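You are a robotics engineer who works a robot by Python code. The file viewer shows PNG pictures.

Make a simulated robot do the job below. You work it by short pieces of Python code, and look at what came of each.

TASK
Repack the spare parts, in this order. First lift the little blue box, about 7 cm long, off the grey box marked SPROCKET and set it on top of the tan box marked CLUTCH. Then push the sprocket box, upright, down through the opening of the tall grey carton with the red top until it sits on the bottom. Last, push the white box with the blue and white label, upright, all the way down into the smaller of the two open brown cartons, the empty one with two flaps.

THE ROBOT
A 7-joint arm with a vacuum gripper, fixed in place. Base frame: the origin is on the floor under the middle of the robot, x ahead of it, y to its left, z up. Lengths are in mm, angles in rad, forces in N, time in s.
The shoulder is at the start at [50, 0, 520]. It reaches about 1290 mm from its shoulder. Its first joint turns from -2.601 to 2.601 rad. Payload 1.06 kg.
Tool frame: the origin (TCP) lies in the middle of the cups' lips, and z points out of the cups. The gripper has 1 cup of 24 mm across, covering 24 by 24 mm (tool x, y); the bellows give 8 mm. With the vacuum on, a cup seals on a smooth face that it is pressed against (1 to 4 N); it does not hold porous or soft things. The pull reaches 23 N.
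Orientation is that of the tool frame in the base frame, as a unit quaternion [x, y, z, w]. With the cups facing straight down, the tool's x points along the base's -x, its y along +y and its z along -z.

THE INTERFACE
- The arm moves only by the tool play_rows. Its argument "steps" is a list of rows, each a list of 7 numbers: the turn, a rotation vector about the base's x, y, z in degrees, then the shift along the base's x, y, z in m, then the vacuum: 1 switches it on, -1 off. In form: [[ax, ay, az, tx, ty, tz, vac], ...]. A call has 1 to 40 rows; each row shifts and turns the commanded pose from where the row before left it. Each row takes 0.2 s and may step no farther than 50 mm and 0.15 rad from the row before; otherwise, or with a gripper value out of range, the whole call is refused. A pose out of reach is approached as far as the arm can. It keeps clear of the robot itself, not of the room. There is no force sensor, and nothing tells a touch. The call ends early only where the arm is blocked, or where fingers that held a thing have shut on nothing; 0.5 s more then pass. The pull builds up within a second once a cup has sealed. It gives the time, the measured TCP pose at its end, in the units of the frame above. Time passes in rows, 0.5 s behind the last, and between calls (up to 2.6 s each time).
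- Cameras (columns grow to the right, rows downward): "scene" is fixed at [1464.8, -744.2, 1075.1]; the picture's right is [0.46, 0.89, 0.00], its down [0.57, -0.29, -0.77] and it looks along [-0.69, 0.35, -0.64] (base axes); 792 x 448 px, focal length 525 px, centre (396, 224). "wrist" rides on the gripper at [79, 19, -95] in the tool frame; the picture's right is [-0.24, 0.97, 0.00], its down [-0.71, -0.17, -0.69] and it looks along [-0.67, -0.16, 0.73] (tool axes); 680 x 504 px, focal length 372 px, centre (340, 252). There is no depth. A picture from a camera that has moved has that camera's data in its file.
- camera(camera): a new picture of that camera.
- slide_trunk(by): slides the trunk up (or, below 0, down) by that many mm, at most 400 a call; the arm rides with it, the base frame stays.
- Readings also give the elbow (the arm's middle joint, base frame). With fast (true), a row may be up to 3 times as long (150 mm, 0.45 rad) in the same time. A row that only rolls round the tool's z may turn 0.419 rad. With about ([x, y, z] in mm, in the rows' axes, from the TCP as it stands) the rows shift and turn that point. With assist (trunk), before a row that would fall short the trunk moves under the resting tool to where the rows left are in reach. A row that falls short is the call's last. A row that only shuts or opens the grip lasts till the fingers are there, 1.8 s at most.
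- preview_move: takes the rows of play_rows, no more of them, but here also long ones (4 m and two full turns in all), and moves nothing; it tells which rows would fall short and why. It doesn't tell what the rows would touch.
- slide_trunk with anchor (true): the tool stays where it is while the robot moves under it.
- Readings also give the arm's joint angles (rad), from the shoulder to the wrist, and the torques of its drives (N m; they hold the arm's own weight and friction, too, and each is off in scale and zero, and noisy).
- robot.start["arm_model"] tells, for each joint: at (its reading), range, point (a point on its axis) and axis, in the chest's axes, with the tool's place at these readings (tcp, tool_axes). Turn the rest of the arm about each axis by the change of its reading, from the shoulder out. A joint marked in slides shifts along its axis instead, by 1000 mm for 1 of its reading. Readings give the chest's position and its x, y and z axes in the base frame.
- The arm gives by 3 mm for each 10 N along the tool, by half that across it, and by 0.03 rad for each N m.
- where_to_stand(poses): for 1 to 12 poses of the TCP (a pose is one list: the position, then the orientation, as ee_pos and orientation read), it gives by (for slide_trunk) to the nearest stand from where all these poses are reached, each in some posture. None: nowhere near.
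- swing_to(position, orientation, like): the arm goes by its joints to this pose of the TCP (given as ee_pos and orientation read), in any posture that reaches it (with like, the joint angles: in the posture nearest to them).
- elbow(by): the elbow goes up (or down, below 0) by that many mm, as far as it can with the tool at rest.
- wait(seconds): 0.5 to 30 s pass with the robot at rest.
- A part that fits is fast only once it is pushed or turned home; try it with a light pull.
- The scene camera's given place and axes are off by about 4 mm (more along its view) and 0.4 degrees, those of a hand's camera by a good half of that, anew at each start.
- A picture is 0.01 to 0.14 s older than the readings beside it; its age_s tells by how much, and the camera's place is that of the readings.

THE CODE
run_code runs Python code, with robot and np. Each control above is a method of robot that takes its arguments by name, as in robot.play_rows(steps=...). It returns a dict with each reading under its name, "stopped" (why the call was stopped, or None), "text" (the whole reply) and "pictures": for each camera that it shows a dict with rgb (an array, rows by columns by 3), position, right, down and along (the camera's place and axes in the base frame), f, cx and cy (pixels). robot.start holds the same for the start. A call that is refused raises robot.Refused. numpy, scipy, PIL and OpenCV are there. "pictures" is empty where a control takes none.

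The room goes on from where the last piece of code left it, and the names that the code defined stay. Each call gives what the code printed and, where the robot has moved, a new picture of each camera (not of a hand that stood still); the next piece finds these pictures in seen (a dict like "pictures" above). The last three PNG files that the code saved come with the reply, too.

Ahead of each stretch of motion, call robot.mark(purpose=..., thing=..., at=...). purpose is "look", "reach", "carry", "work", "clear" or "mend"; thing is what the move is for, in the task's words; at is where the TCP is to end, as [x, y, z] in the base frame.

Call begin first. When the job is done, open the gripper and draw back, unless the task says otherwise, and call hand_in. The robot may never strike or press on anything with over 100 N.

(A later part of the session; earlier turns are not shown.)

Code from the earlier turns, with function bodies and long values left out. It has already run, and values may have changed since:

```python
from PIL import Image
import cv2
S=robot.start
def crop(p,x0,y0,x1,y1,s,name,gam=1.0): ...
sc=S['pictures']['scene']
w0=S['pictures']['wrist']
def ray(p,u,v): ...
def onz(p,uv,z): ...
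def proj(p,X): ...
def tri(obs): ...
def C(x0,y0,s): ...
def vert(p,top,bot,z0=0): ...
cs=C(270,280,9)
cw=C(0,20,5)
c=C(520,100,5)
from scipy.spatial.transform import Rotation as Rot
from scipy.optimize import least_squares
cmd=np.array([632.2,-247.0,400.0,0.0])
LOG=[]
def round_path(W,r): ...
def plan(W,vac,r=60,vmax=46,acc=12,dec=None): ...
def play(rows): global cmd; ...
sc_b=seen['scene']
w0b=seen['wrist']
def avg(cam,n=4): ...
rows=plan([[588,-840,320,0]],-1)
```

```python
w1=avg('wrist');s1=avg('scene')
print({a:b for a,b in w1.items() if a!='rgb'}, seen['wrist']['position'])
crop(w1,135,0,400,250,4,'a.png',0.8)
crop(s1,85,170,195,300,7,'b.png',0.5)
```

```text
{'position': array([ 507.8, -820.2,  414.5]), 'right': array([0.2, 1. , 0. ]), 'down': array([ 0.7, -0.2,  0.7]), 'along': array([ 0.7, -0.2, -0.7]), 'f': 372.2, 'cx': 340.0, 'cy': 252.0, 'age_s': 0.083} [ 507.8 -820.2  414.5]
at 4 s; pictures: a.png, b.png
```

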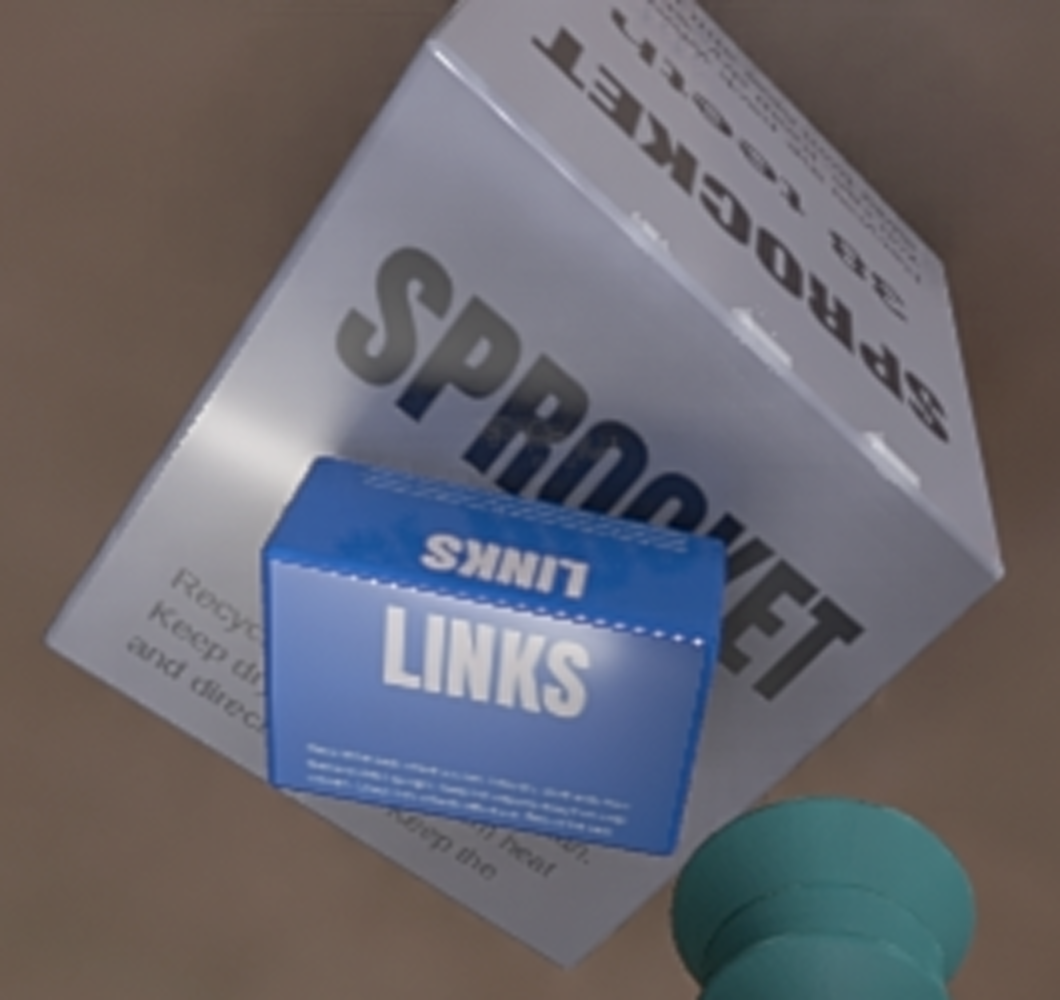

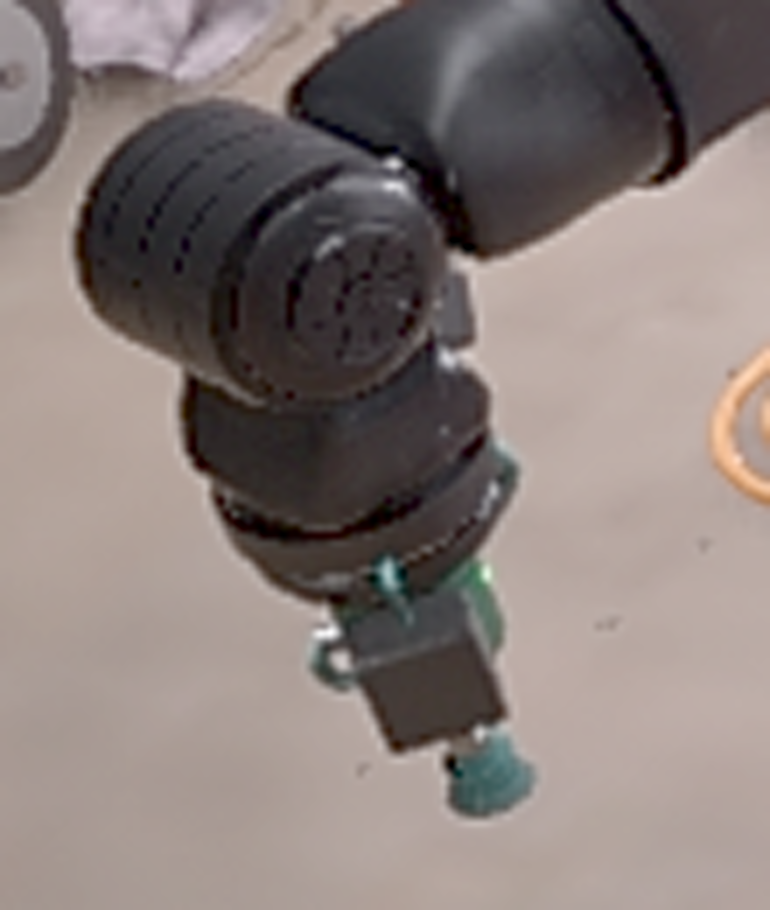

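```python
PIC={'sc':sc,'w0':w0,'w1':w1}
# box: cx,cy,yaw(deg),Lx,Ly,ztop
BOX={'spr':[634,-903,34,116,129,168],'blue':[632,-904,-26,44,69,201],'tall':[940,-23,40.5,190,202,239],'hole':[940,-23,40.5,138,149,239],
     'oil':[783,-270,22.5,73,74,122],'small':[659,-536,-5.5,84,98,77],'big':[765,-270,10,130,110,95]}
OBS=[] # pic, box, (sx,sy,top), uv, sigma
PTS=[] # pic, known xyz, uv, sigma
def add(pic,box,c,lst,sig=0.5):
    for k,q in lst: OBS.append((pic,box,k,c(*q),sig))
add('sc','spr',C(80,300,6),[((1,-1,1),(368,547)),((1,1,1),(660,263)),((-1,1,1),(430,136)),((-1,-1,1),(127,401)),((1,-1,0),(511,808)),((1,1,0),(774,535))])
add('w1','spr',C(135,0,4),[((1,-1,1),(568,970)),((1,1,1),(1005,575)),((-1,1,1),(429,40)),((-1,-1,1),(44,641)),((1,1,0),(942,262))])
add('sc','blue',C(80,300,6),[((-1,-1,1),(290,215)),((-1,1,1),(487,213)),((1,1,1),(449,318)),((1,-1,1),(243,318)),((1,-1,0),(274,378)),((1,1,0),(476,378)),((-1,1,0),(513,272))])
add('w1','blue',C(135,0,4),[((-1,-1,1),(261,551)),((-1,1,1),(719,645)),((1,1,1),(672,857)),((1,-1,1),(271,787)),((-1,-1,0),(317,455)),((-1,1,0),(725,540))])
cs=C(500,235,6);cw=C(420,80,4)
add('sc','tall',cs,[((-1,1,1),(268,70)),((-1,-1,1),(167,428)),((1,-1,1),(737,592)),((1,1,1),(780,198)),((-1,-1,0),(75,828)),((1,-1,0),(562,995))])
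add('w0','tall',cw,[((-1,1,1),(962,517)),((-1,-1,1),(213,972)),((1,-1,1),(585,1173)),((-1,-1,0),(53,482)),((-1,1,0),(500,78))])
add('sc','hole',cs,[((-1,1,1),(323,130)),((-1,-1,1),(254,392)),((1,-1,1),(661,508)),((1,1,1),(698,227))])
add('w0','hole',cw,[((-1,1,1),(893,647)),((-1,-1,1),(343,962)),((1,-1,1),(612,1117))])
cs=C(390,260,8);cw=C(260,30,5)
add('sc','oil',cs,[((-1,1,1),(402,283)),((-1,-1,1),(250,428)),((1,1,1),(603,402)),((1,-1,1),(453,558))])
add('w0','oil',cw,[((-1,1,1),(497,538)),((-1,-1,1),(227,712)),((1,1,1),(672,773))])
add('sc','big',cs,[((-1,-1,1),(124,390)),((-1,-1,0),(127,595)),((1,-1,1),(402,660)),((1,-1,0),(390,860)),((-1,1,1),(395,225)),((1,1,1),(678,475))],0.8)
add('w0','big',cw,[((-1,-1,1),(95,462)),((-1,-1,0),(143,293)),((-1,1,0),(533,107))],0.8)
cs=C(270,280,9);cw=C(0,20,5)
add('sc','small',cs,[((-1,-1,1),(252,375)),((-1,1,1),(600,275)),((1,1,1),(692,500)),((1,-1,1),(325,615)),((1,1,0),(712,680)),((1,-1,0),(360,797))],0.7)
add('w0','small',cw,[((-1,-1,1),(157,302)),((-1,1,1),(587,229)),((1,1,1),(778,602)),((1,-1,1),(391,654)),((1,1,0),(885,465)),((-1,1,0),(731,117))],0.6)
PTS+= [('sc',[632.2,-247,400],C(390,70,8)(276,889),0.7),('sc',[588.3,-839.8,320.2],C(85,170,7)(491,785),0.7)]
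def corner(B,name,k):
    b=B[name];a=np.radians(b[2]);x=k[0]*b[3]/2;y=k[1]*b[4]/2
    z=b[5] if k[2] else (B['spr'][5] if name=='blue' else 0)
    return np.array([b[0]+x*np.cos(a)-y*np.sin(a),b[1]+x*np.sin(a)+y*np.cos(a),z])
def corr(p,b,n=None):
    R=np.stack([p['right'],p['down'],p['along']],1);U,_,Vt=np.linalg.svd(R);R=U@Vt
    if n is not None: b=b+n
    q=dict(p);q['position']=p['position']+R@b[3:6];R2=R@Rot.from_rotvec(np.radians(b[:3])).as_matrix()
    q['right'],q['down'],q['along']=R2.T;return q
EXTRA=[]
def solve(verbose=True):
    global BS,BW,CAM,BOX
    names=list(BOX);wp=[k for k in PIC if k[0]=='w']
    def unpack(x):
        cams={k:corr(PIC[k],x[:6]) for k in PIC if k[0]=='s'}
        for i,k in enumerate(wp): cams[k]=corr(PIC[k],x[6:12],x[12+6*i:18+6*i])
        o=12+6*len(wp);return cams,{n:x[o+6*i:o+6*i+6] for i,n in enumerate(names)}
    def res(x):
        cams,B=unpack(x);r=[]
        for p,b,k,uv,s in OBS: r+=list((proj(cams[p],corner(B,b,k))-uv)/s)
        for p,X,uv,s in PTS: r+=list((proj(cams[p],X)-uv)/s)
        for f in EXTRA: r+=list(f(cams,B))
        r+=list(x[:6]/[.3,.3,.3,3,3,6])+list(x[6:12]/[.2,.2,.2,1.7,1.7,3])
        for i in range(len(wp)): r+=list(x[12+6*i:18+6*i]/[.06,.06,.06,.5,.5,.5])
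        return np.array(r)
    x0=np.r_[np.zeros(12+6*len(wp)),np.concatenate([BOX[n] for n in names])]
    s=least_squares(res,x0,loss='soft_l1',f_scale=2)
    sd=np.sqrt(np.diag(np.linalg.pinv(s.jac.T@s.jac)))
    CAM,BOX=unpack(s.x);BS=s.x[:6];BW=s.x[6:12];o=12+6*len(wp)
    with np.printoptions(precision=2):
        print('scene',BS,sd[:6]);print('wrist',BW,sd[6:12],'rms',np.sqrt(np.mean(s.fun**2)))
    for i,n in enumerate(names): print(n,BOX[n],'+-',sd[o+6*i:o+6*i+6])
    for p,b,k,uv,sg in OBS:
        e=proj(CAM[p],corner(BOX,b,k))-uv
        if np.abs(e).max()>2*sg: print('  off',p,b,k,e)
solve()
```

```text
scene [ 0.07  0.03  0.34 -0.95 -2.58 -3.65] [0.12 0.12 0.08 2.45 2.41 2.24]
wrist [-0.07  0.14  0.11 -0.65  1.27  2.82] [0.1  0.12 0.12 1.08 1.3  1.3 ] rms 0.6496239274109441
spr [ 626.  -904.9   33.4  118.5  128.5  169.5] +- [1.5 1.1 0.2 0.6 0.6 0.9]
blue [ 626.2 -905.   -26.5   43.2   68.9  204.6] +- [1.4 1.  0.3 0.4 0.4 0.9]
tall [940.7 -24.6  40.1 190.6 200.6 240.7] +- [1.7 1.5 0.2 0.9 0.7 0.8]
hole [940.2 -25.2  39.9 138.6 148.4 241.4] +- [1.7 1.5 0.2 0.9 0.7 0.8]
oil [ 783.  -270.8   22.1   72.8   73.7  126.4] +- [1.5 1.2 0.4 0.7 0.7 0.9]
small [ 659.  -534.7   -5.5   83.5   98.7   79.9] +- [1.6 1.2 0.3 0.6 0.7 0.9]
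big [ 764.7 -268.9   10.4  128.7  108.6   99.4] +- [1.7 1.3 0.5 1.5 1.1 1.6]
  off sc spr (-1, -1, 1) [ 0.1 -1.3]
at 4 s; pictures: none, as the robot has not moved
```

```python
robot.mark(purpose='reach',thing='little blue box',at=[626,-905,200.5])
rows=plan([[626.2,-905,250,0],[626.2,-905,200.5,0]],-1,r=35,dec=6)
rows[-1][6]=1
rows+=[[0,0,0,0,0,0,1]]*2
r=play(rows)
```

```text
11 rows; cmd [ 626.2 -905.   200.5    0. ] stopped None
t: 6.3
ee_pos: [625.9, -906.1, 200.8]
orientation: [0.0, 1.0, 0.0, -0.001]
joint angles: [1.004, 1.454, 0.284, 0.318, 0.0, -1.454, -1.004]
joint torques: [-0.98, 2.77, -0.52, 1.62, 0.02, 0.03, 0.18]
elbow: [575.2, -822.3, 403.8]
joints allow a turn about the tool's z of: [4.014, -1.92]
trunk travel left (down, up): [-15.0, 695.0]
chest position: [-0.5, -0.6, 521.1]
chest axes: [[1.0, 0.0, 0.0002], [0.0, 1.0, -0.0003], [-0.0002, 0.0003, 1.0]]
at 6 s; pictures: scene, wrist
```

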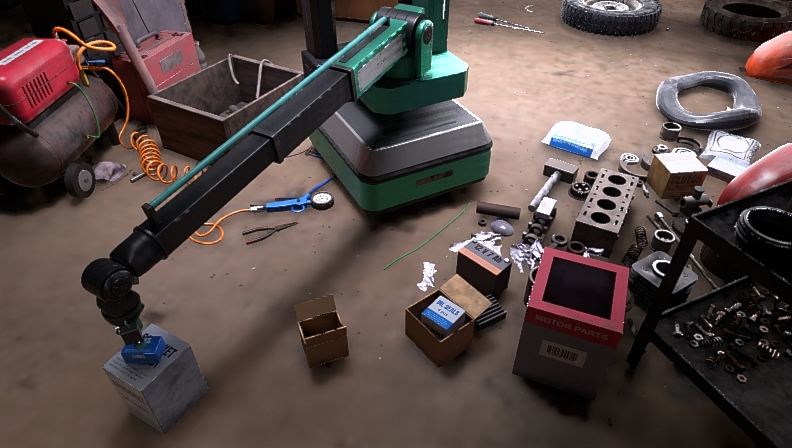

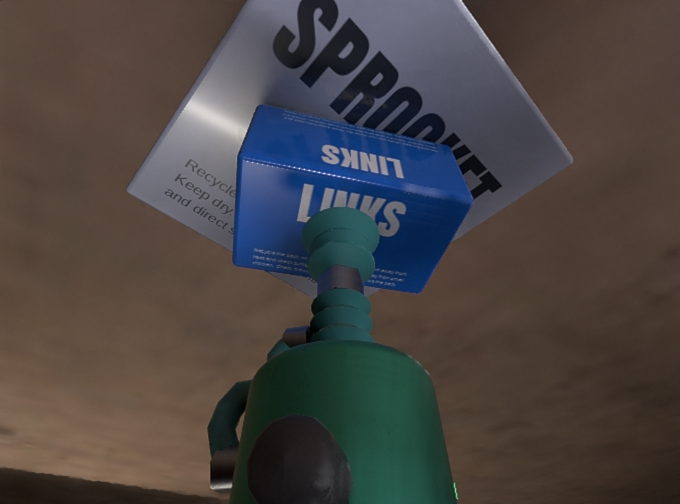

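```python
w2=avg('wrist')
crop(w2,110,0,590,310,3,'a.png',0.7)
robot.mark(purpose='carry',thing='little blue box',at=[570,790,140])
rows=plan([[626.2,-905,285,0],[617,-660,290,0]],1,r=55,acc=9)
r=play(rows)
```

```text
12 rows; cmd [ 617. -660.  290.    0.] stopped None
t: 9.0
ee_pos: [616.4, -661.2, 288.7]
orientation: [0.0, 1.0, 0.0, -0.001]
joint angles: [0.862, 1.527, 0.18, 0.211, 0.0, -1.527, -0.862]
joint torques: [-1.85, 3.66, 0.4, 1.59, 0.02, -0.07, 0.24]
elbow: [548.7, -584.4, 485.8]
joints allow a turn about the tool's z of: [3.84, -2.094]
trunk travel left (down, up): [-15.0, 695.0]
chest position: [-0.4, -0.7, 521.1]
chest axes: [[1.0, 0.0, 0.0], [0.0, 1.0, 0.0], [0.0, 0.0, 1.0]]
at 9 s; pictures: scene, wrist, a.png
```

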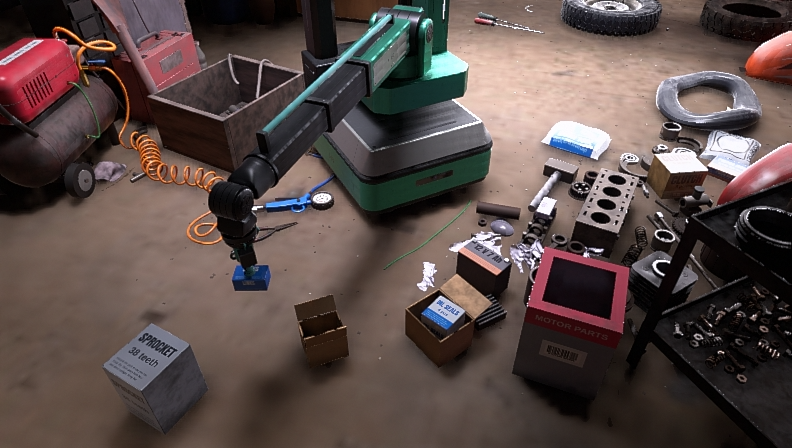

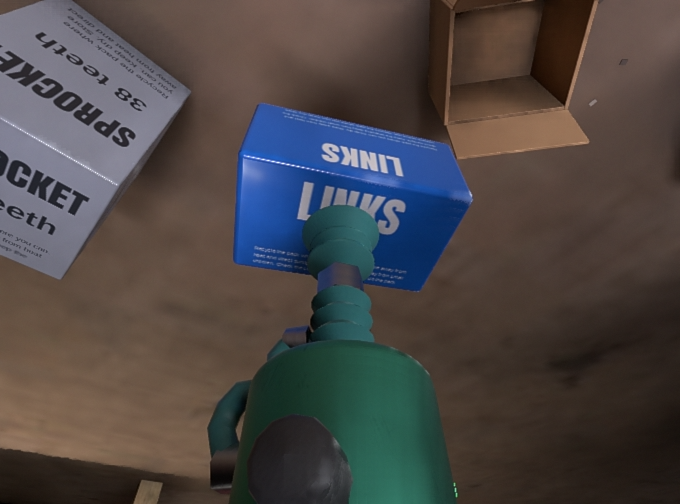

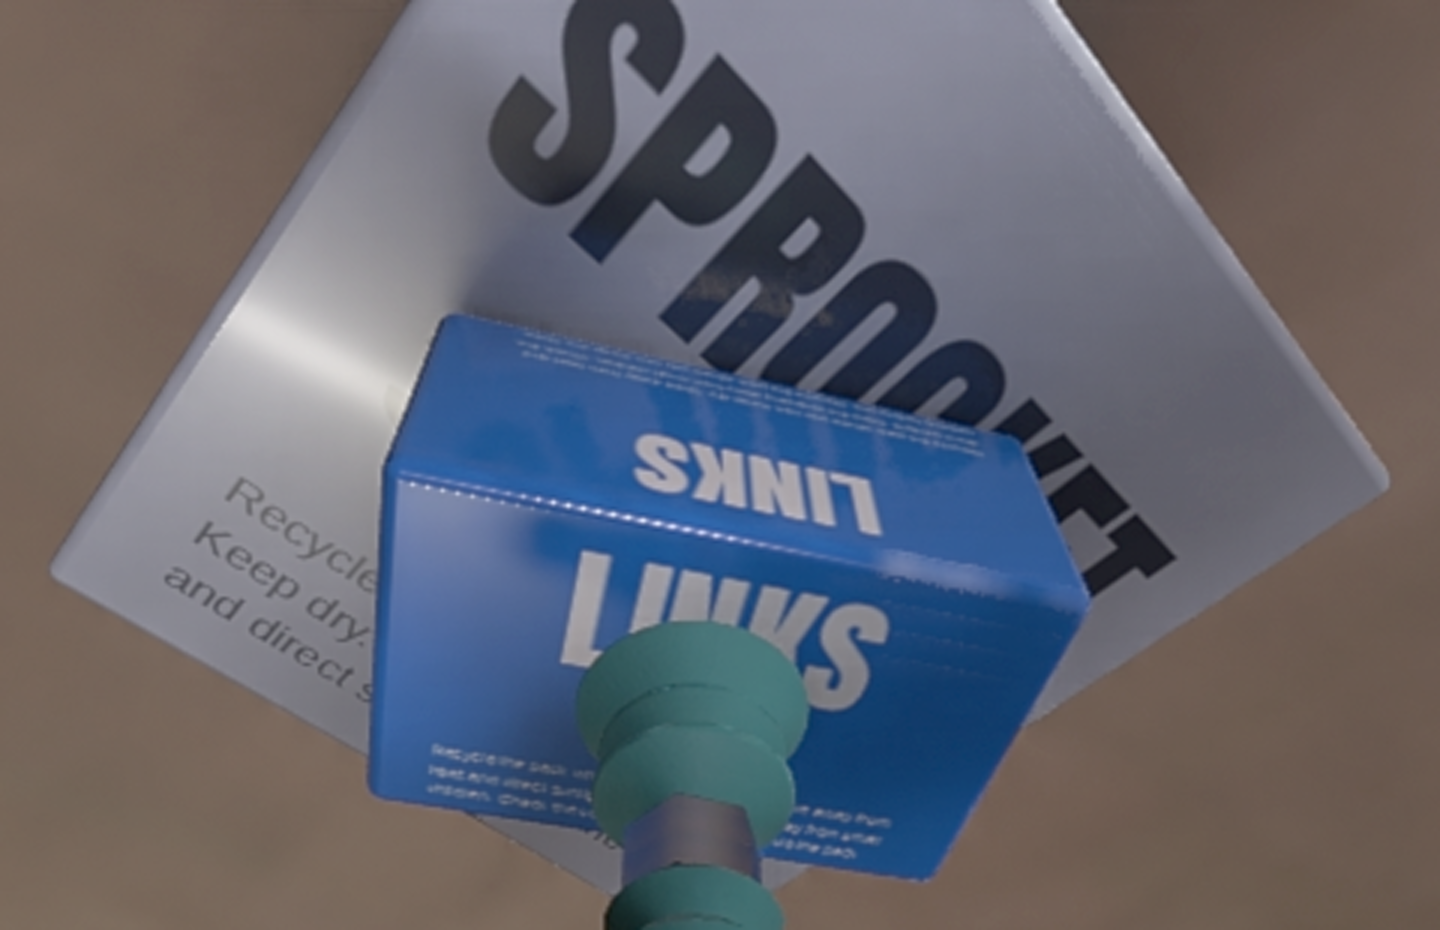

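```python
w3=avg('wrist');s3=avg('scene')
crop(w3,410,0,620,175,6,'a.png',0.7)
crop(w3,0,0,210,290,4,'b.png',0.7)
PIC['w2']=w2
add('w2','spr',C(110,0,3),[((1,1,1),(1396,486)),((-1,-1,1),(46,575))],1.0)
add('w2','blue',C(110,0,3),[((-1,-1,1),(385,468)),((-1,1,1),(1093,603)),((1,1,1),(930,884)),((1,-1,1),(367,797)),((-1,-1,0),(447,311)),((-1,1,0),(1017,436))],1.0)
BOX['clutch']=[570,790,-24,115,135,105]
add('sc','clutch',C(635,140,12),[((-1,-1,1),(232,172)),((1,-1,1),(428,398)),((1,1,1),(882,364)),((1,-1,0),(315,708)),((-1,-1,0),(135,497))],0.7)
solve()
def wcam_at(x,y,z,yaw):
    R=Rot.from_euler('z',yaw,degrees=True).as_matrix();q=dict(w0)
    q['position']=np.array([x,y,z])+R@(w0['position']-np.array(S['ee_pos']))
    for k in('right','down','along'):q[k]=R@w0[k]
    return corr(q,BW)
K=[(-1,-1,1),(-1,1,1),(1,1,1),(1,-1,1)]
for t in [(545,690,215,0),(520,680,220,0),(520,660,230,0)]:
    print(t,[proj(wcam_at(*t),corner(BOX,'clutch',k)) for k in K])
```

```text
scene [ 0.09  0.03  0.34 -0.82 -2.27 -3.65] [0.12 0.12 0.07 2.42 2.36 2.08]
wrist [-0.07  0.15  0.11 -0.8   1.37  2.51] [0.09 0.11 0.11 1.04 1.29 1.16] rms 0.6382148019975019
spr [ 625.7 -904.8   33.4  118.7  128.6  169.3] +- [1.4 1.  0.2 0.5 0.5 0.9]
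blue [ 626.  -905.   -26.5   43.3   68.9  204.3] +- [1.4 1.  0.2 0.3 0.3 0.9]
tall [940.6 -24.4  40.1 190.6 200.7 240.8] +- [1.7 1.4 0.2 0.9 0.7 0.7]
hole [940.1 -25.1  39.9 138.6 148.5 241.5] +- [1.7 1.4 0.2 0.9 0.7 0.8]
oil [ 782.9 -270.7   22.1   72.8   73.7  126.5] +- [1.5 1.2 0.4 0.7 0.7 0.9]
small [ 658.9 -534.7   -5.5   83.5   98.7   80. ] +- [1.6 1.2 0.3 0.6 0.7 0.9]
big [ 764.5 -268.8   10.4  128.8  108.6   99.5] +- [1.7 1.3 0.5 1.5 1.1 1.6]
clutch [576.6 789.4 -21.2 109.9 129.2 107.6] +- [3.8 5.4 1.3 3.6 3.2 2.7]
  off sc spr (-1, -1, 1) [ 0.1 -1.3]
(545, 690, 215, 0) [array([447.3, -24.4]), array([712.2,  20.7]), array([579.1, 207.8]), array([390.7, 186.4])]
(520, 680, 220, 0) [array([468.1,  29.7]), array([706.1,  67.1]), array([584. , 228.3]), array([409.6, 209.3])]
(520, 660, 230, 0) [array([504.2,  14. ]), array([735. ,  51.5]), array([606.8, 214.6]), array([436.3, 195.3])]
at 9 s; pictures: a.png, b.png
```

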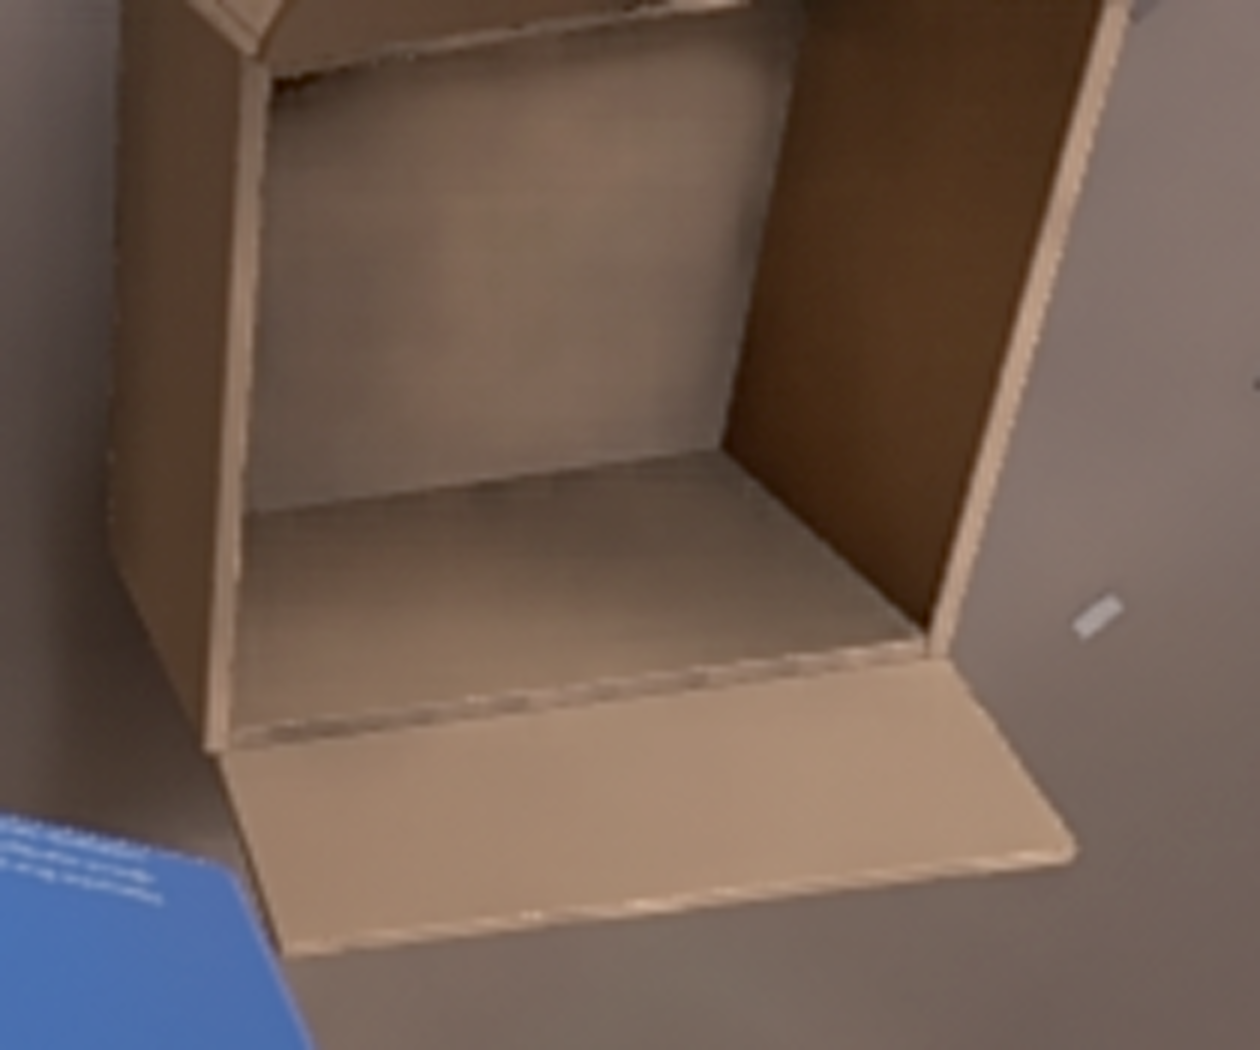

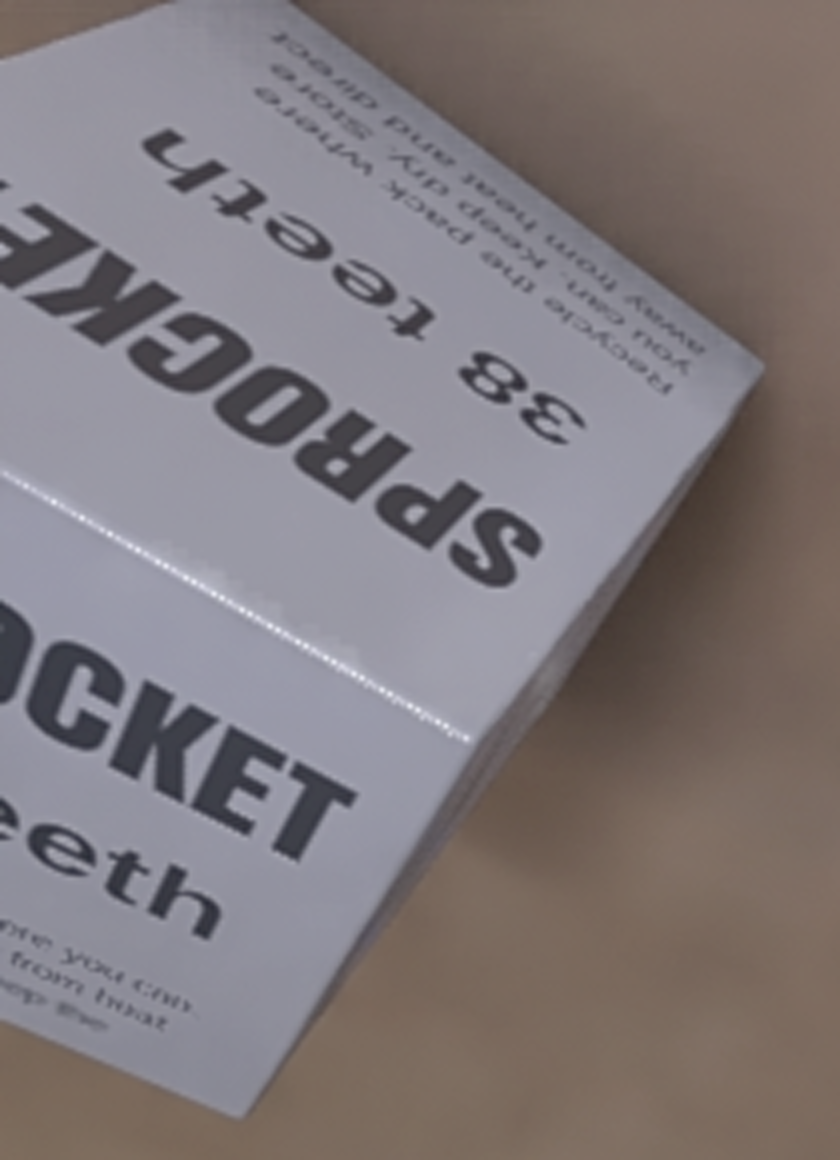

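```python
PIC['w3']=w3
add('w3','spr',C(0,0,4),[((-1,1,1),(473,741)),((1,1,1),(243,1122)),((-1,1,0),(768,366))],0.6)
add('w3','small',C(410,0,6),[((1,-1,1),(204,753)),((1,1,1),(950,657)),((1,-1,0),(108,545))],0.6)
rows=plan([[528,700,222,0]],1)
print(robot.preview_move(steps=rows)['text'])
robot.mark(purpose='carry',thing='little blue box',at=[577,789,139])
r=play(rows)
w4=avg('wrist')
crop(w4,370,0,680,260,4,'a.png',0.9)
```

```text
every row is in reach
34 rows; cmd [528. 700. 222.   0.] stopped None
t: 16.2
ee_pos: [530.1, 701.4, 222.4]
orientation: [0.0, 1.0, 0.0, -0.001]
joint angles: [-0.972, 1.449, 0.178, 0.197, 0.0, -1.449, 0.972]
joint torques: [-1.34, 4.24, -1.04, 1.26, 0.15, 0.08, 0.23]
elbow: [474.6, 619.0, 426.9]
joints allow a turn about the tool's z of: [1.92, -3.84]
trunk travel left (down, up): [-15.0, 695.0]
chest position: [-0.4, -0.6, 521.1]
chest axes: [[1.0, 0.0, 0.0], [0.0, 1.0, -0.0001], [0.0, 0.0001, 1.0]]
at 16 s; pictures: scene, wrist, a.png
```

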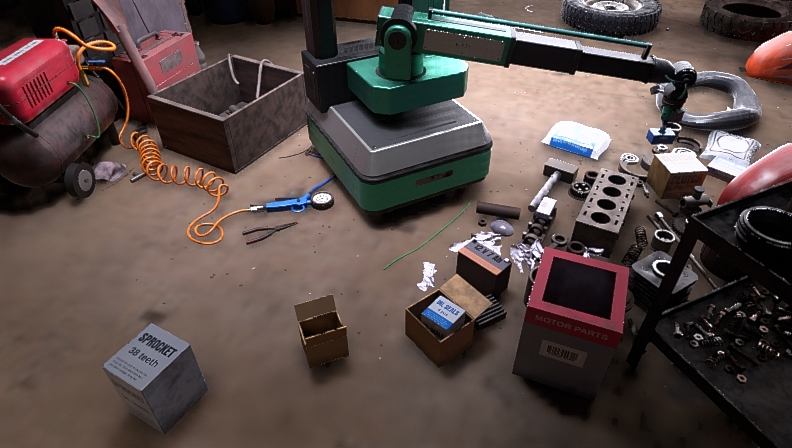

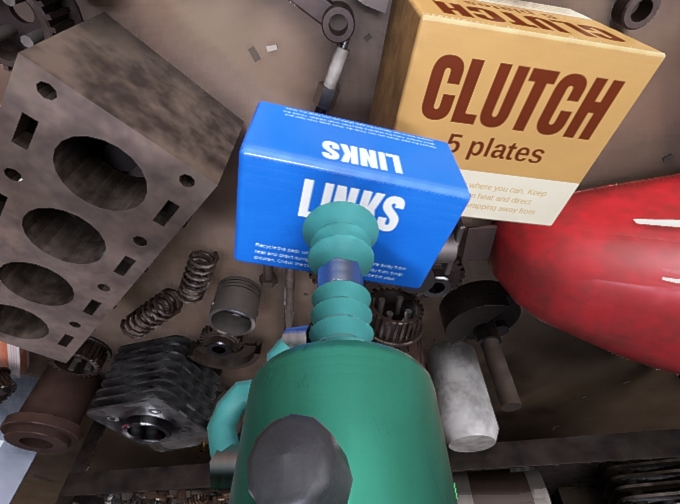

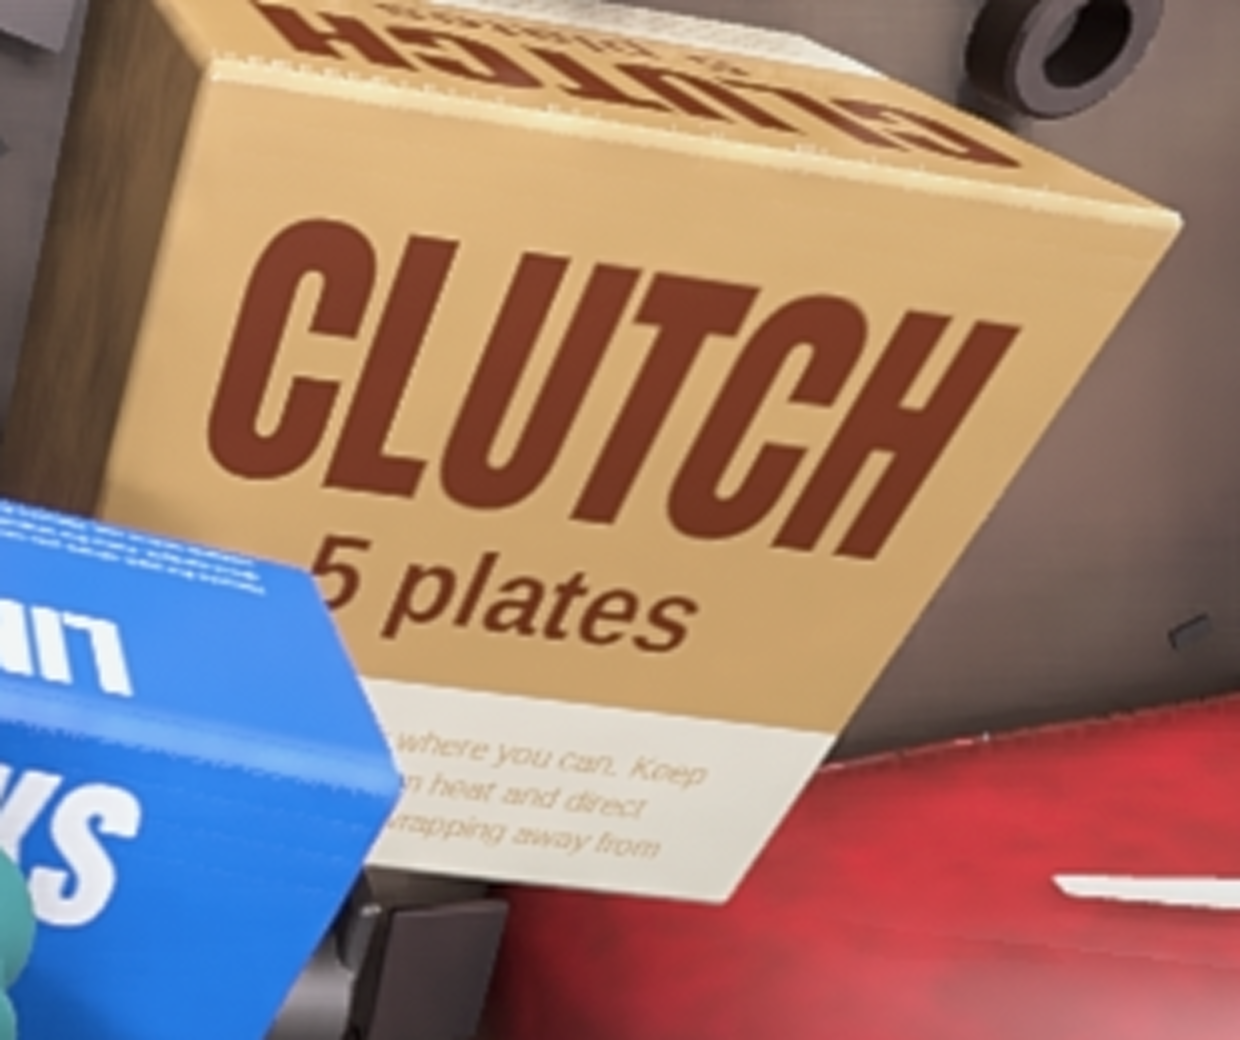

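```python
PIC['w4']=w4
add('w4','clutch',C(370,0,4),[((-1,-1,1),(208,64)),((-1,1,1),(1189,219)),((1,1,1),(726,906)),((-1,1,0),(803,35))],0.7)
solve()
print(w4['position'],r['pictures'].keys(), seen['wrist']['position'])
s4=avg('scene')
crop(s4,630,50,720,170,8,'a.png',0.6)
```

```text
scene [  0.8    0.4    0.95 -11.33  13.66   2.44] [0.18 0.12 0.11 3.08 4.   2.29]
wrist [ 0.14 -1.87  1.97  6.92  2.89  0.32] [0.11 0.23 0.21 1.61 1.89 1.45] rms 20.589992936640858
spr [ 628.8 -902.    30.6  114.   123.8  181.5] +- [3.  1.3 0.3 0.9 0.9 2.6]
blue [ 629.  -902.1  -29.    41.8   66.4  215. ] +- [2.9 1.3 0.3 0.4 0.5 2.5]
tall [944.1 -35.9  38.1 186.7 200.3 241.7] +- [2.  2.  0.3 1.  0.8 0.9]
hole [943.6 -36.7  38.  135.3 148.6 242.4] +- [2.  2.  0.3 1.1 0.8 1. ]
oil [ 779.7 -274.2   19.9   73.    74.   124.4] +- [1.9 1.4 0.5 0.8 0.7 1.1]
small [ 642.9 -536.4   -8.    83.2  103.3   74.1] +- [2.5 1.5 0.4 0.7 1.1 1.4]
big [ 760.2 -271.1    8.7  129.3  109.1   96.6] +- [2.1 1.5 0.5 1.6 1.1 1.8]
clutch [582.4 788.2 -23.8 115.3 129.4 109.2] +- [2.3 1.5 0.3 0.9 0.9 1. ]
  off sc spr (1, -1, 1) [-2.3 -1.6]
  off sc spr (1, 1, 1) [-0.8  1.4]
  off sc spr (-1, 1, 1) [1.3 0.7]
  off sc spr (-1, -1, 1) [ 1.1 -2.8]
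  off sc spr (1, -1, 0) [0.5 3.9]
  off sc spr (1, 1, 0) [0.3 5.9]
  off w1 spr (-1, 1, 1) [1.  0.4]
  off w1 spr (1, 1, 0) [-0.5 -4.1]
  off sc blue (1, 1, 1) [-1.1 -0.1]
  off sc blue (-1, 1, 0) [0.6 1.1]
  off sc tall (-1, 1, 1) [2.  0.3]
  off sc tall (-1, -1, 1) [-0.6 -1. ]
  off sc tall (1, -1, 1) [-1.4 -0.1]
  off sc tall (-1, -1, 0) [-0.4  1.6]
  off sc tall (1, -1, 0) [-0.2  1.9]
  off w0 tall (-1, -1, 1) [0.2 1.3]
  off w0 tall (-1, -1, 0) [1.2 0.2]
  off sc hole (-1, 1, 1) [ 1.4 -0.2]
  off sc hole (1, -1, 1) [-1.3  0.4]
  off sc oil (-1, 1, 1) [1.2 0.4]
  off sc small (-1, -1, 1) [-2.1 -1. ]
  off sc small (1, -1, 1) [-3.  -1.9]
  off sc small (1, 1, 0) [-1.3 -2. ]
  off sc small (1, -1, 0) [-3.3 -2.8]
  off w0 small (-1, 1, 1) [ 1.9 -0.3]
  off w0 small (1, 1, 1) [ 1.2 -1.7]
  off w0 small (-1, 1, 0) [-0.1  2.5]
  off w3 spr (-1, 1, 1) [-103.5   -0.7]
  off w3 spr (1, 1, 1) [119.3 -20.2]
  off w3 spr (-1, 1, 0) [-63.4  -4.4]
  off w3 small (1, -1, 1) [1.1 9.8]
  off w3 small (1, -1, 0) [ 2.8 12.5]
[450.  719.4 316.7] dict_keys([]) [450.  719.4 316.7]
at 16 s; pictures: a.png
```

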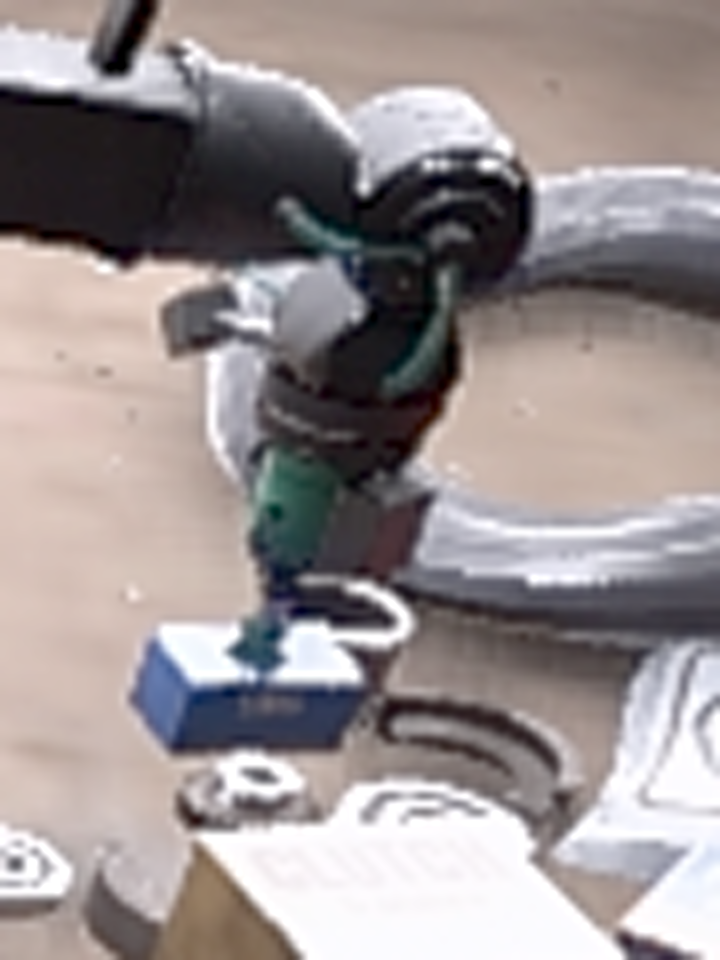

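```python
OBS[:]=[o for o in OBS if not(o[0]=='w3' and o[1]=='spr')]
add('w3','spr',C(0,0,4),[((1,1,1),(473,741)),((1,-1,1),(243,1122)),((1,1,0),(768,366))],0.6)
solve()
print(proj(CAM['sc'],[529.5,700.5,222]),C(630,50,8)(257,655), proj(CAM['sc'],CAM['w4']['position']),C(630,50,8)(205,325))
# held blue box: height of its top relative to the TCP, from the cup's lip row
for n,p in [('w1',w1),('w2',w2),('w3',w3),('w4',w4)]:
    col=p['rgb'][192:215,338:343].astype(float).mean(1);g=col[:,1]-0.5*(col[:,0]+col[:,2]);print(n,g.round())
```

```text
scene [ 0.09  0.01  0.35 -0.74 -1.91 -2.78] [0.1  0.08 0.06 1.9  2.1  1.67]
wrist [-0.07  0.06  0.1  -0.53  1.1   2.9 ] [0.08 0.09 0.07 1.01 1.2  1.05] rms 0.6288163056489173
spr [ 625.6 -904.8   33.4  118.5  128.4  169.3] +- [1.4 1.  0.1 0.4 0.5 0.7]
blue [ 625.9 -904.9  -26.5   43.3   68.7  204.1] +- [1.4 1.  0.2 0.3 0.3 0.7]
tall [940.3 -25.   40.1 190.4 200.5 240.5] +- [1.5 1.2 0.2 0.8 0.6 0.7]
hole [939.8 -25.6  39.9 138.4 148.4 241.2] +- [1.5 1.2 0.2 0.8 0.7 0.8]
oil [ 782.7 -271.    22.1   72.7   73.7  126.3] +- [1.4 1.  0.4 0.7 0.7 0.8]
small [ 658.5 -534.9   -5.5   83.5   99.4   79.9] +- [1.4 1.  0.2 0.5 0.5 0.7]
big [ 764.3 -269.1   10.4  128.6  108.6   99.3] +- [1.6 1.2 0.5 1.5 1.1 1.5]
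clutch [577.  786.3 -21.3 113.7 128.4 109. ] +- [1.6 1.2 0.2 0.8 0.7 0.8]
  off sc spr (-1, -1, 1) [ 0.1 -1.3]
[662.2 132.4] [662.1 131.9] [656.1  95. ] [655.6  90.6]
w1 [-4. -3. -4. -4. -4. -2.  2. 10. 18. 21. 22. 22. 21. 21. 21. 21. 21. 20. 20. 20. 21. 21. 21.]
w2 [-5. -4. -4. -4. -4. -4. -4. -4. -4. -4. -4. -4. -4. -2.  3. 10. 16. 18. 18. 18. 19. 18. 18.]
w3 [-6. -6. -6. -5. -6. -5. -6. -5. -5. -5. -5. -3.  2.  9. 16. 18. 19. 19. 19. 19. 19. 19. 19.]
w4 [-4. -4. -4. -3. -3. -4. -4. -2.  5. 18. 31. 37. 39. 38. 38. 39. 39. 38. 38. 38. 38. 39. 38.]
at 16 s; pictures: none, as the robot has not moved
```

```python
robot.mark(purpose='carry',thing='little blue box',at=[577,786,141])
rows=plan([[577,786,180,0],[577,786,140.5,0]],1,r=30,acc=9,dec=5)
r=play(rows)
s5=avg('scene');crop(s5,635,110,725,210,10,'a.png',1.0)
```

```text
10 rows; cmd [577.  786.  140.5   0. ] stopped None
t: 18.4
ee_pos: [578.7, 784.7, 143.5]
orientation: [0.0, 1.0, 0.0, 0.0]
joint angles: [-0.977, 1.379, 0.232, 0.251, 0.0, -1.377, 0.977]
joint torques: [-0.83, 1.29, -2.72, 0.61, 0.02, -0.26, 0.26]
elbow: [525.6, 701.2, 354.8]
joints allow a turn about the tool's z of: [1.92, -3.84]
trunk travel left (down, up): [-15.0, 695.0]
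chest position: [-0.5, -0.7, 521.1]
chest axes: [[1.0, 0.0, 0.0002], [0.0, 1.0, 0.0001], [-0.0002, -0.0001, 1.0]]
at 18 s; pictures: scene, wrist, a.png
```

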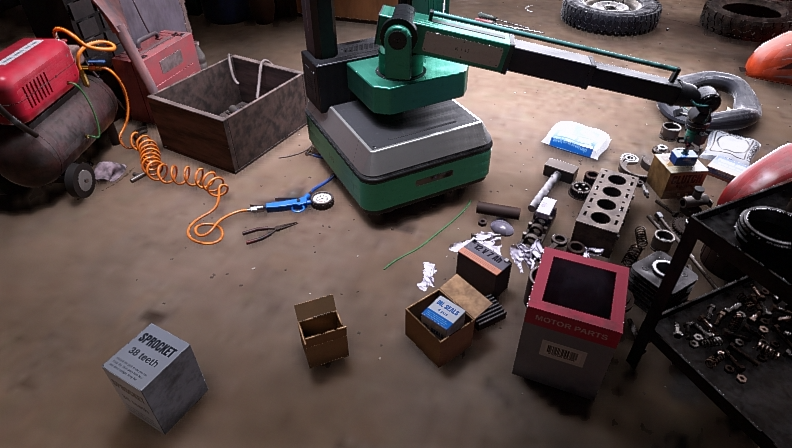

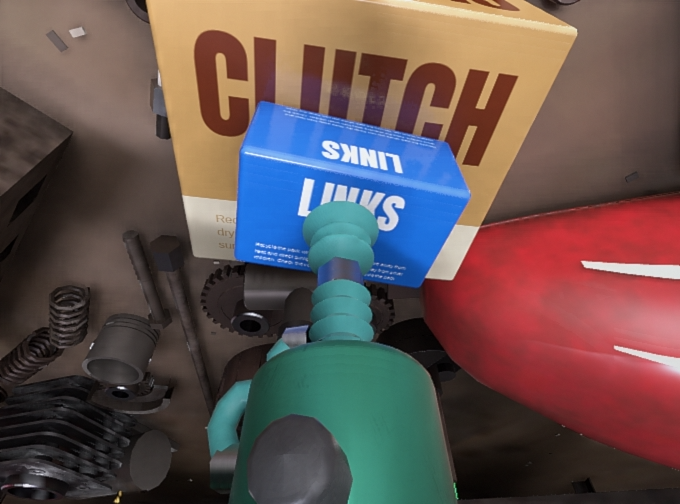

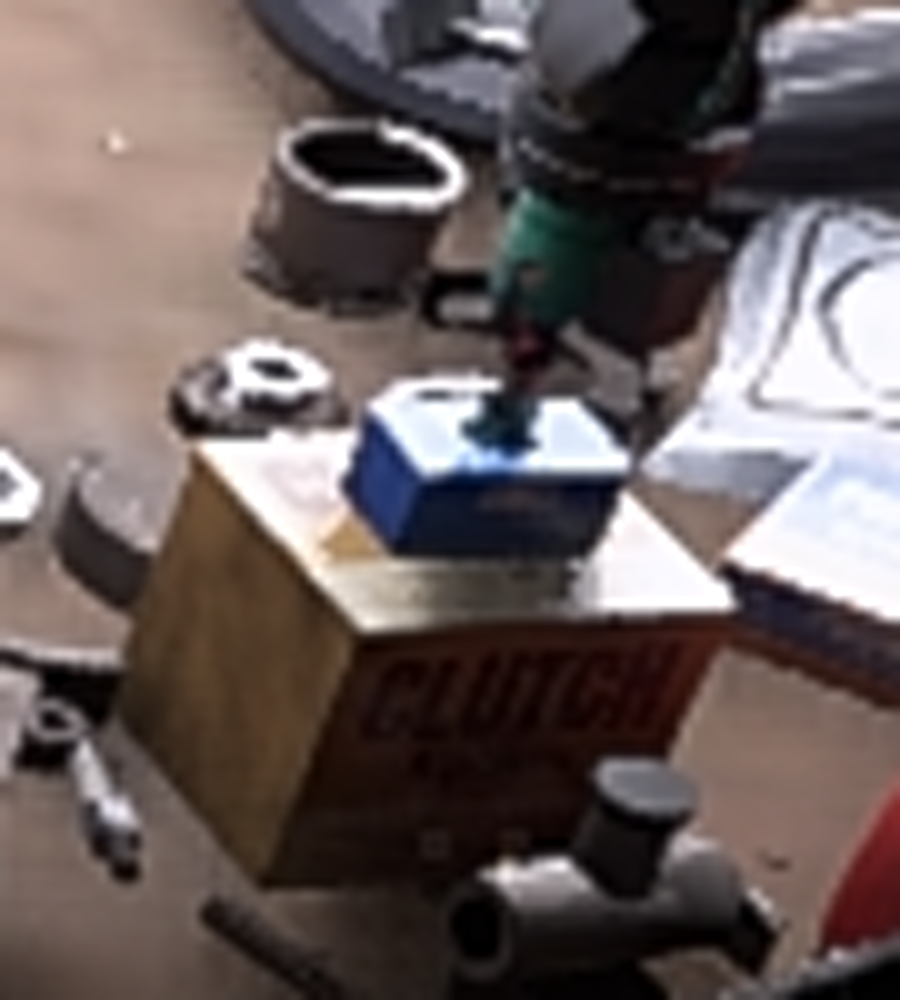

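```python
robot.mark(purpose='clear',thing='little blue box',at=[581,640,240])
rows=[[0,0,0,0,0,0,-1]]*2+plan([[577,786,235,0],[581,640,240,0]],-1,r=60,acc=9)
r=play(rows)
s6=avg('scene');crop(s6,635,110,725,210,10,'a.png',1.0)
print(np.abs(s6['rgb'][310:440,95:215].astype(int)-s3['rgb'][310:440,95:215]).max())
```

```text
12 rows; cmd [581. 640. 240.   0.] stopped None
t: 21.6
ee_pos: [582.3, 639.4, 240.1]
orientation: [0.0, 1.0, 0.0, 0.0]
joint angles: [-0.876, 1.468, 0.169, 0.188, 0.0, -1.464, 0.876]
joint torques: [-0.61, 19.47, -3.23, -2.05, 0.01, -0.03, 0.19]
elbow: [518.4, 562.5, 444.7]
joints allow a turn about the tool's z of: [2.094, -3.84]
trunk travel left (down, up): [-15.0, 695.0]
chest position: [-0.4, -0.6, 521.1]
chest axes: [[1.0, 0.0, 0.0], [0.0, 1.0, -0.0001], [0.0, 0.0001, 1.0]]
60
at 22 s; pictures: scene, wrist, a.png
```

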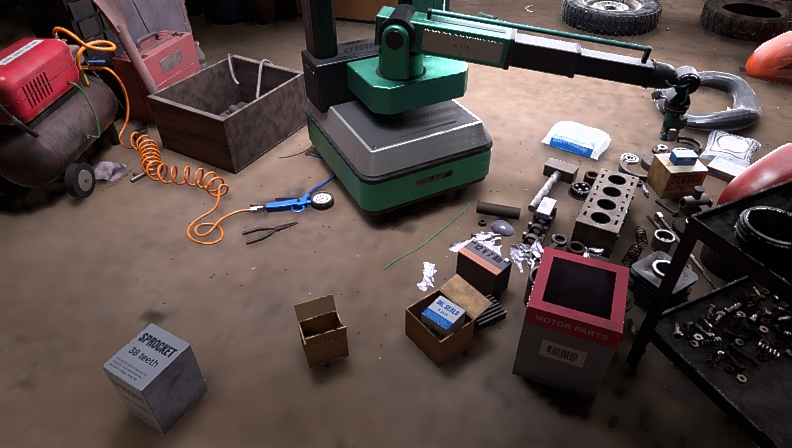

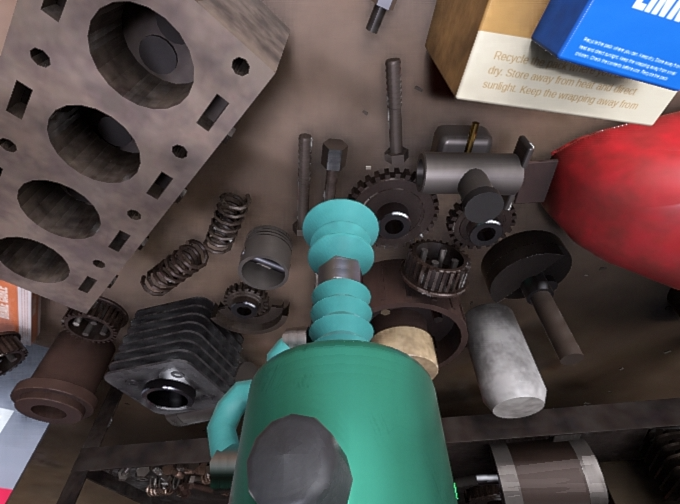

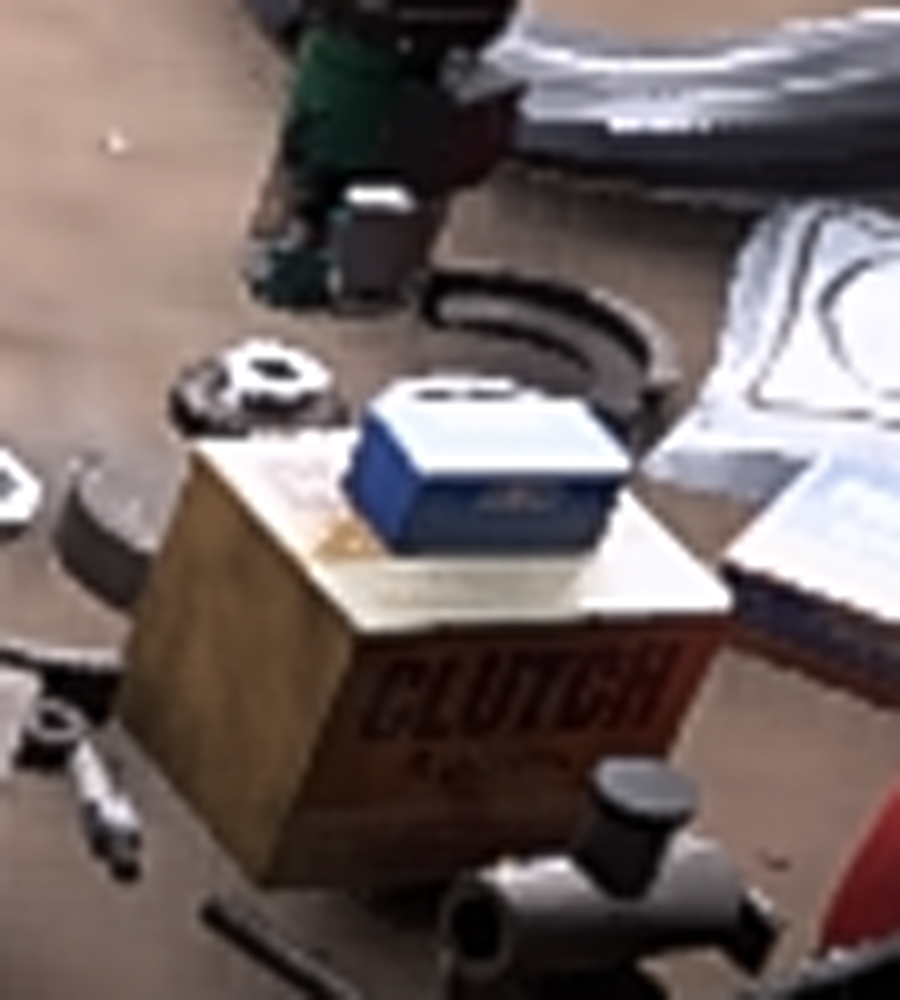

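```python
def overlay(p,cam,boxes,x0,y0,x1,y1,s,name,gam=0.7,B=None):
    im=(255*(p['rgb'][y0:y1,x0:x1]/255.)**gam).astype(np.uint8)
    im=np.ascontiguousarray(cv2.resize(im,None,fx=s,fy=s,interpolation=cv2.INTER_CUBIC))
    for b in boxes:
        P=np.array([[corner(B or BOX,b,(k[0],k[1],t)) for k in K] for t in (0,1)]) if isinstance(b,str) else b
        E=[(P[t,i],P[t,i-1]) for t in (0,1) for i in range(4)]+[(P[0,i],P[1,i]) for i in range(4)]
        for a,c in E:
            u=[tuple(((proj(cam,X)-[x0,y0])*s).round().astype(int).tolist()) for X in (a,c)]
            cv2.line(im,u[0],u[1],(0,255,0),1,cv2.LINE_AA)
    Image.fromarray(im).save(name)
overlay(s6,CAM['sc'],['spr'],80,300,240,448,6,'a.png')
rows=plan([[625.8,-904.6,235,0],[625.8,-904.6,165.5,0]],-1,r=50,vmax=49,acc=14,dec=7)
print(len(rows),np.array(rows)[-8:,3:6]*1e3)
print(robot.preview_move(steps=rows[:40])['text'])
```

```text
38 [[  1.4 -48.5  -0.2]
 [  1.3 -45.3  -0.1]
 [  1.1 -38.4  -0.9]
 [  0.8 -27.8 -13.5]
 [  0.3  -9.9 -22.3]
 [  0.   -1.1 -17.8]
 [  0.    0.  -11. ]
 [  0.    0.   -4.2]]
every row is in reach
at 22 s; pictures: scene, wrist, a.png
```

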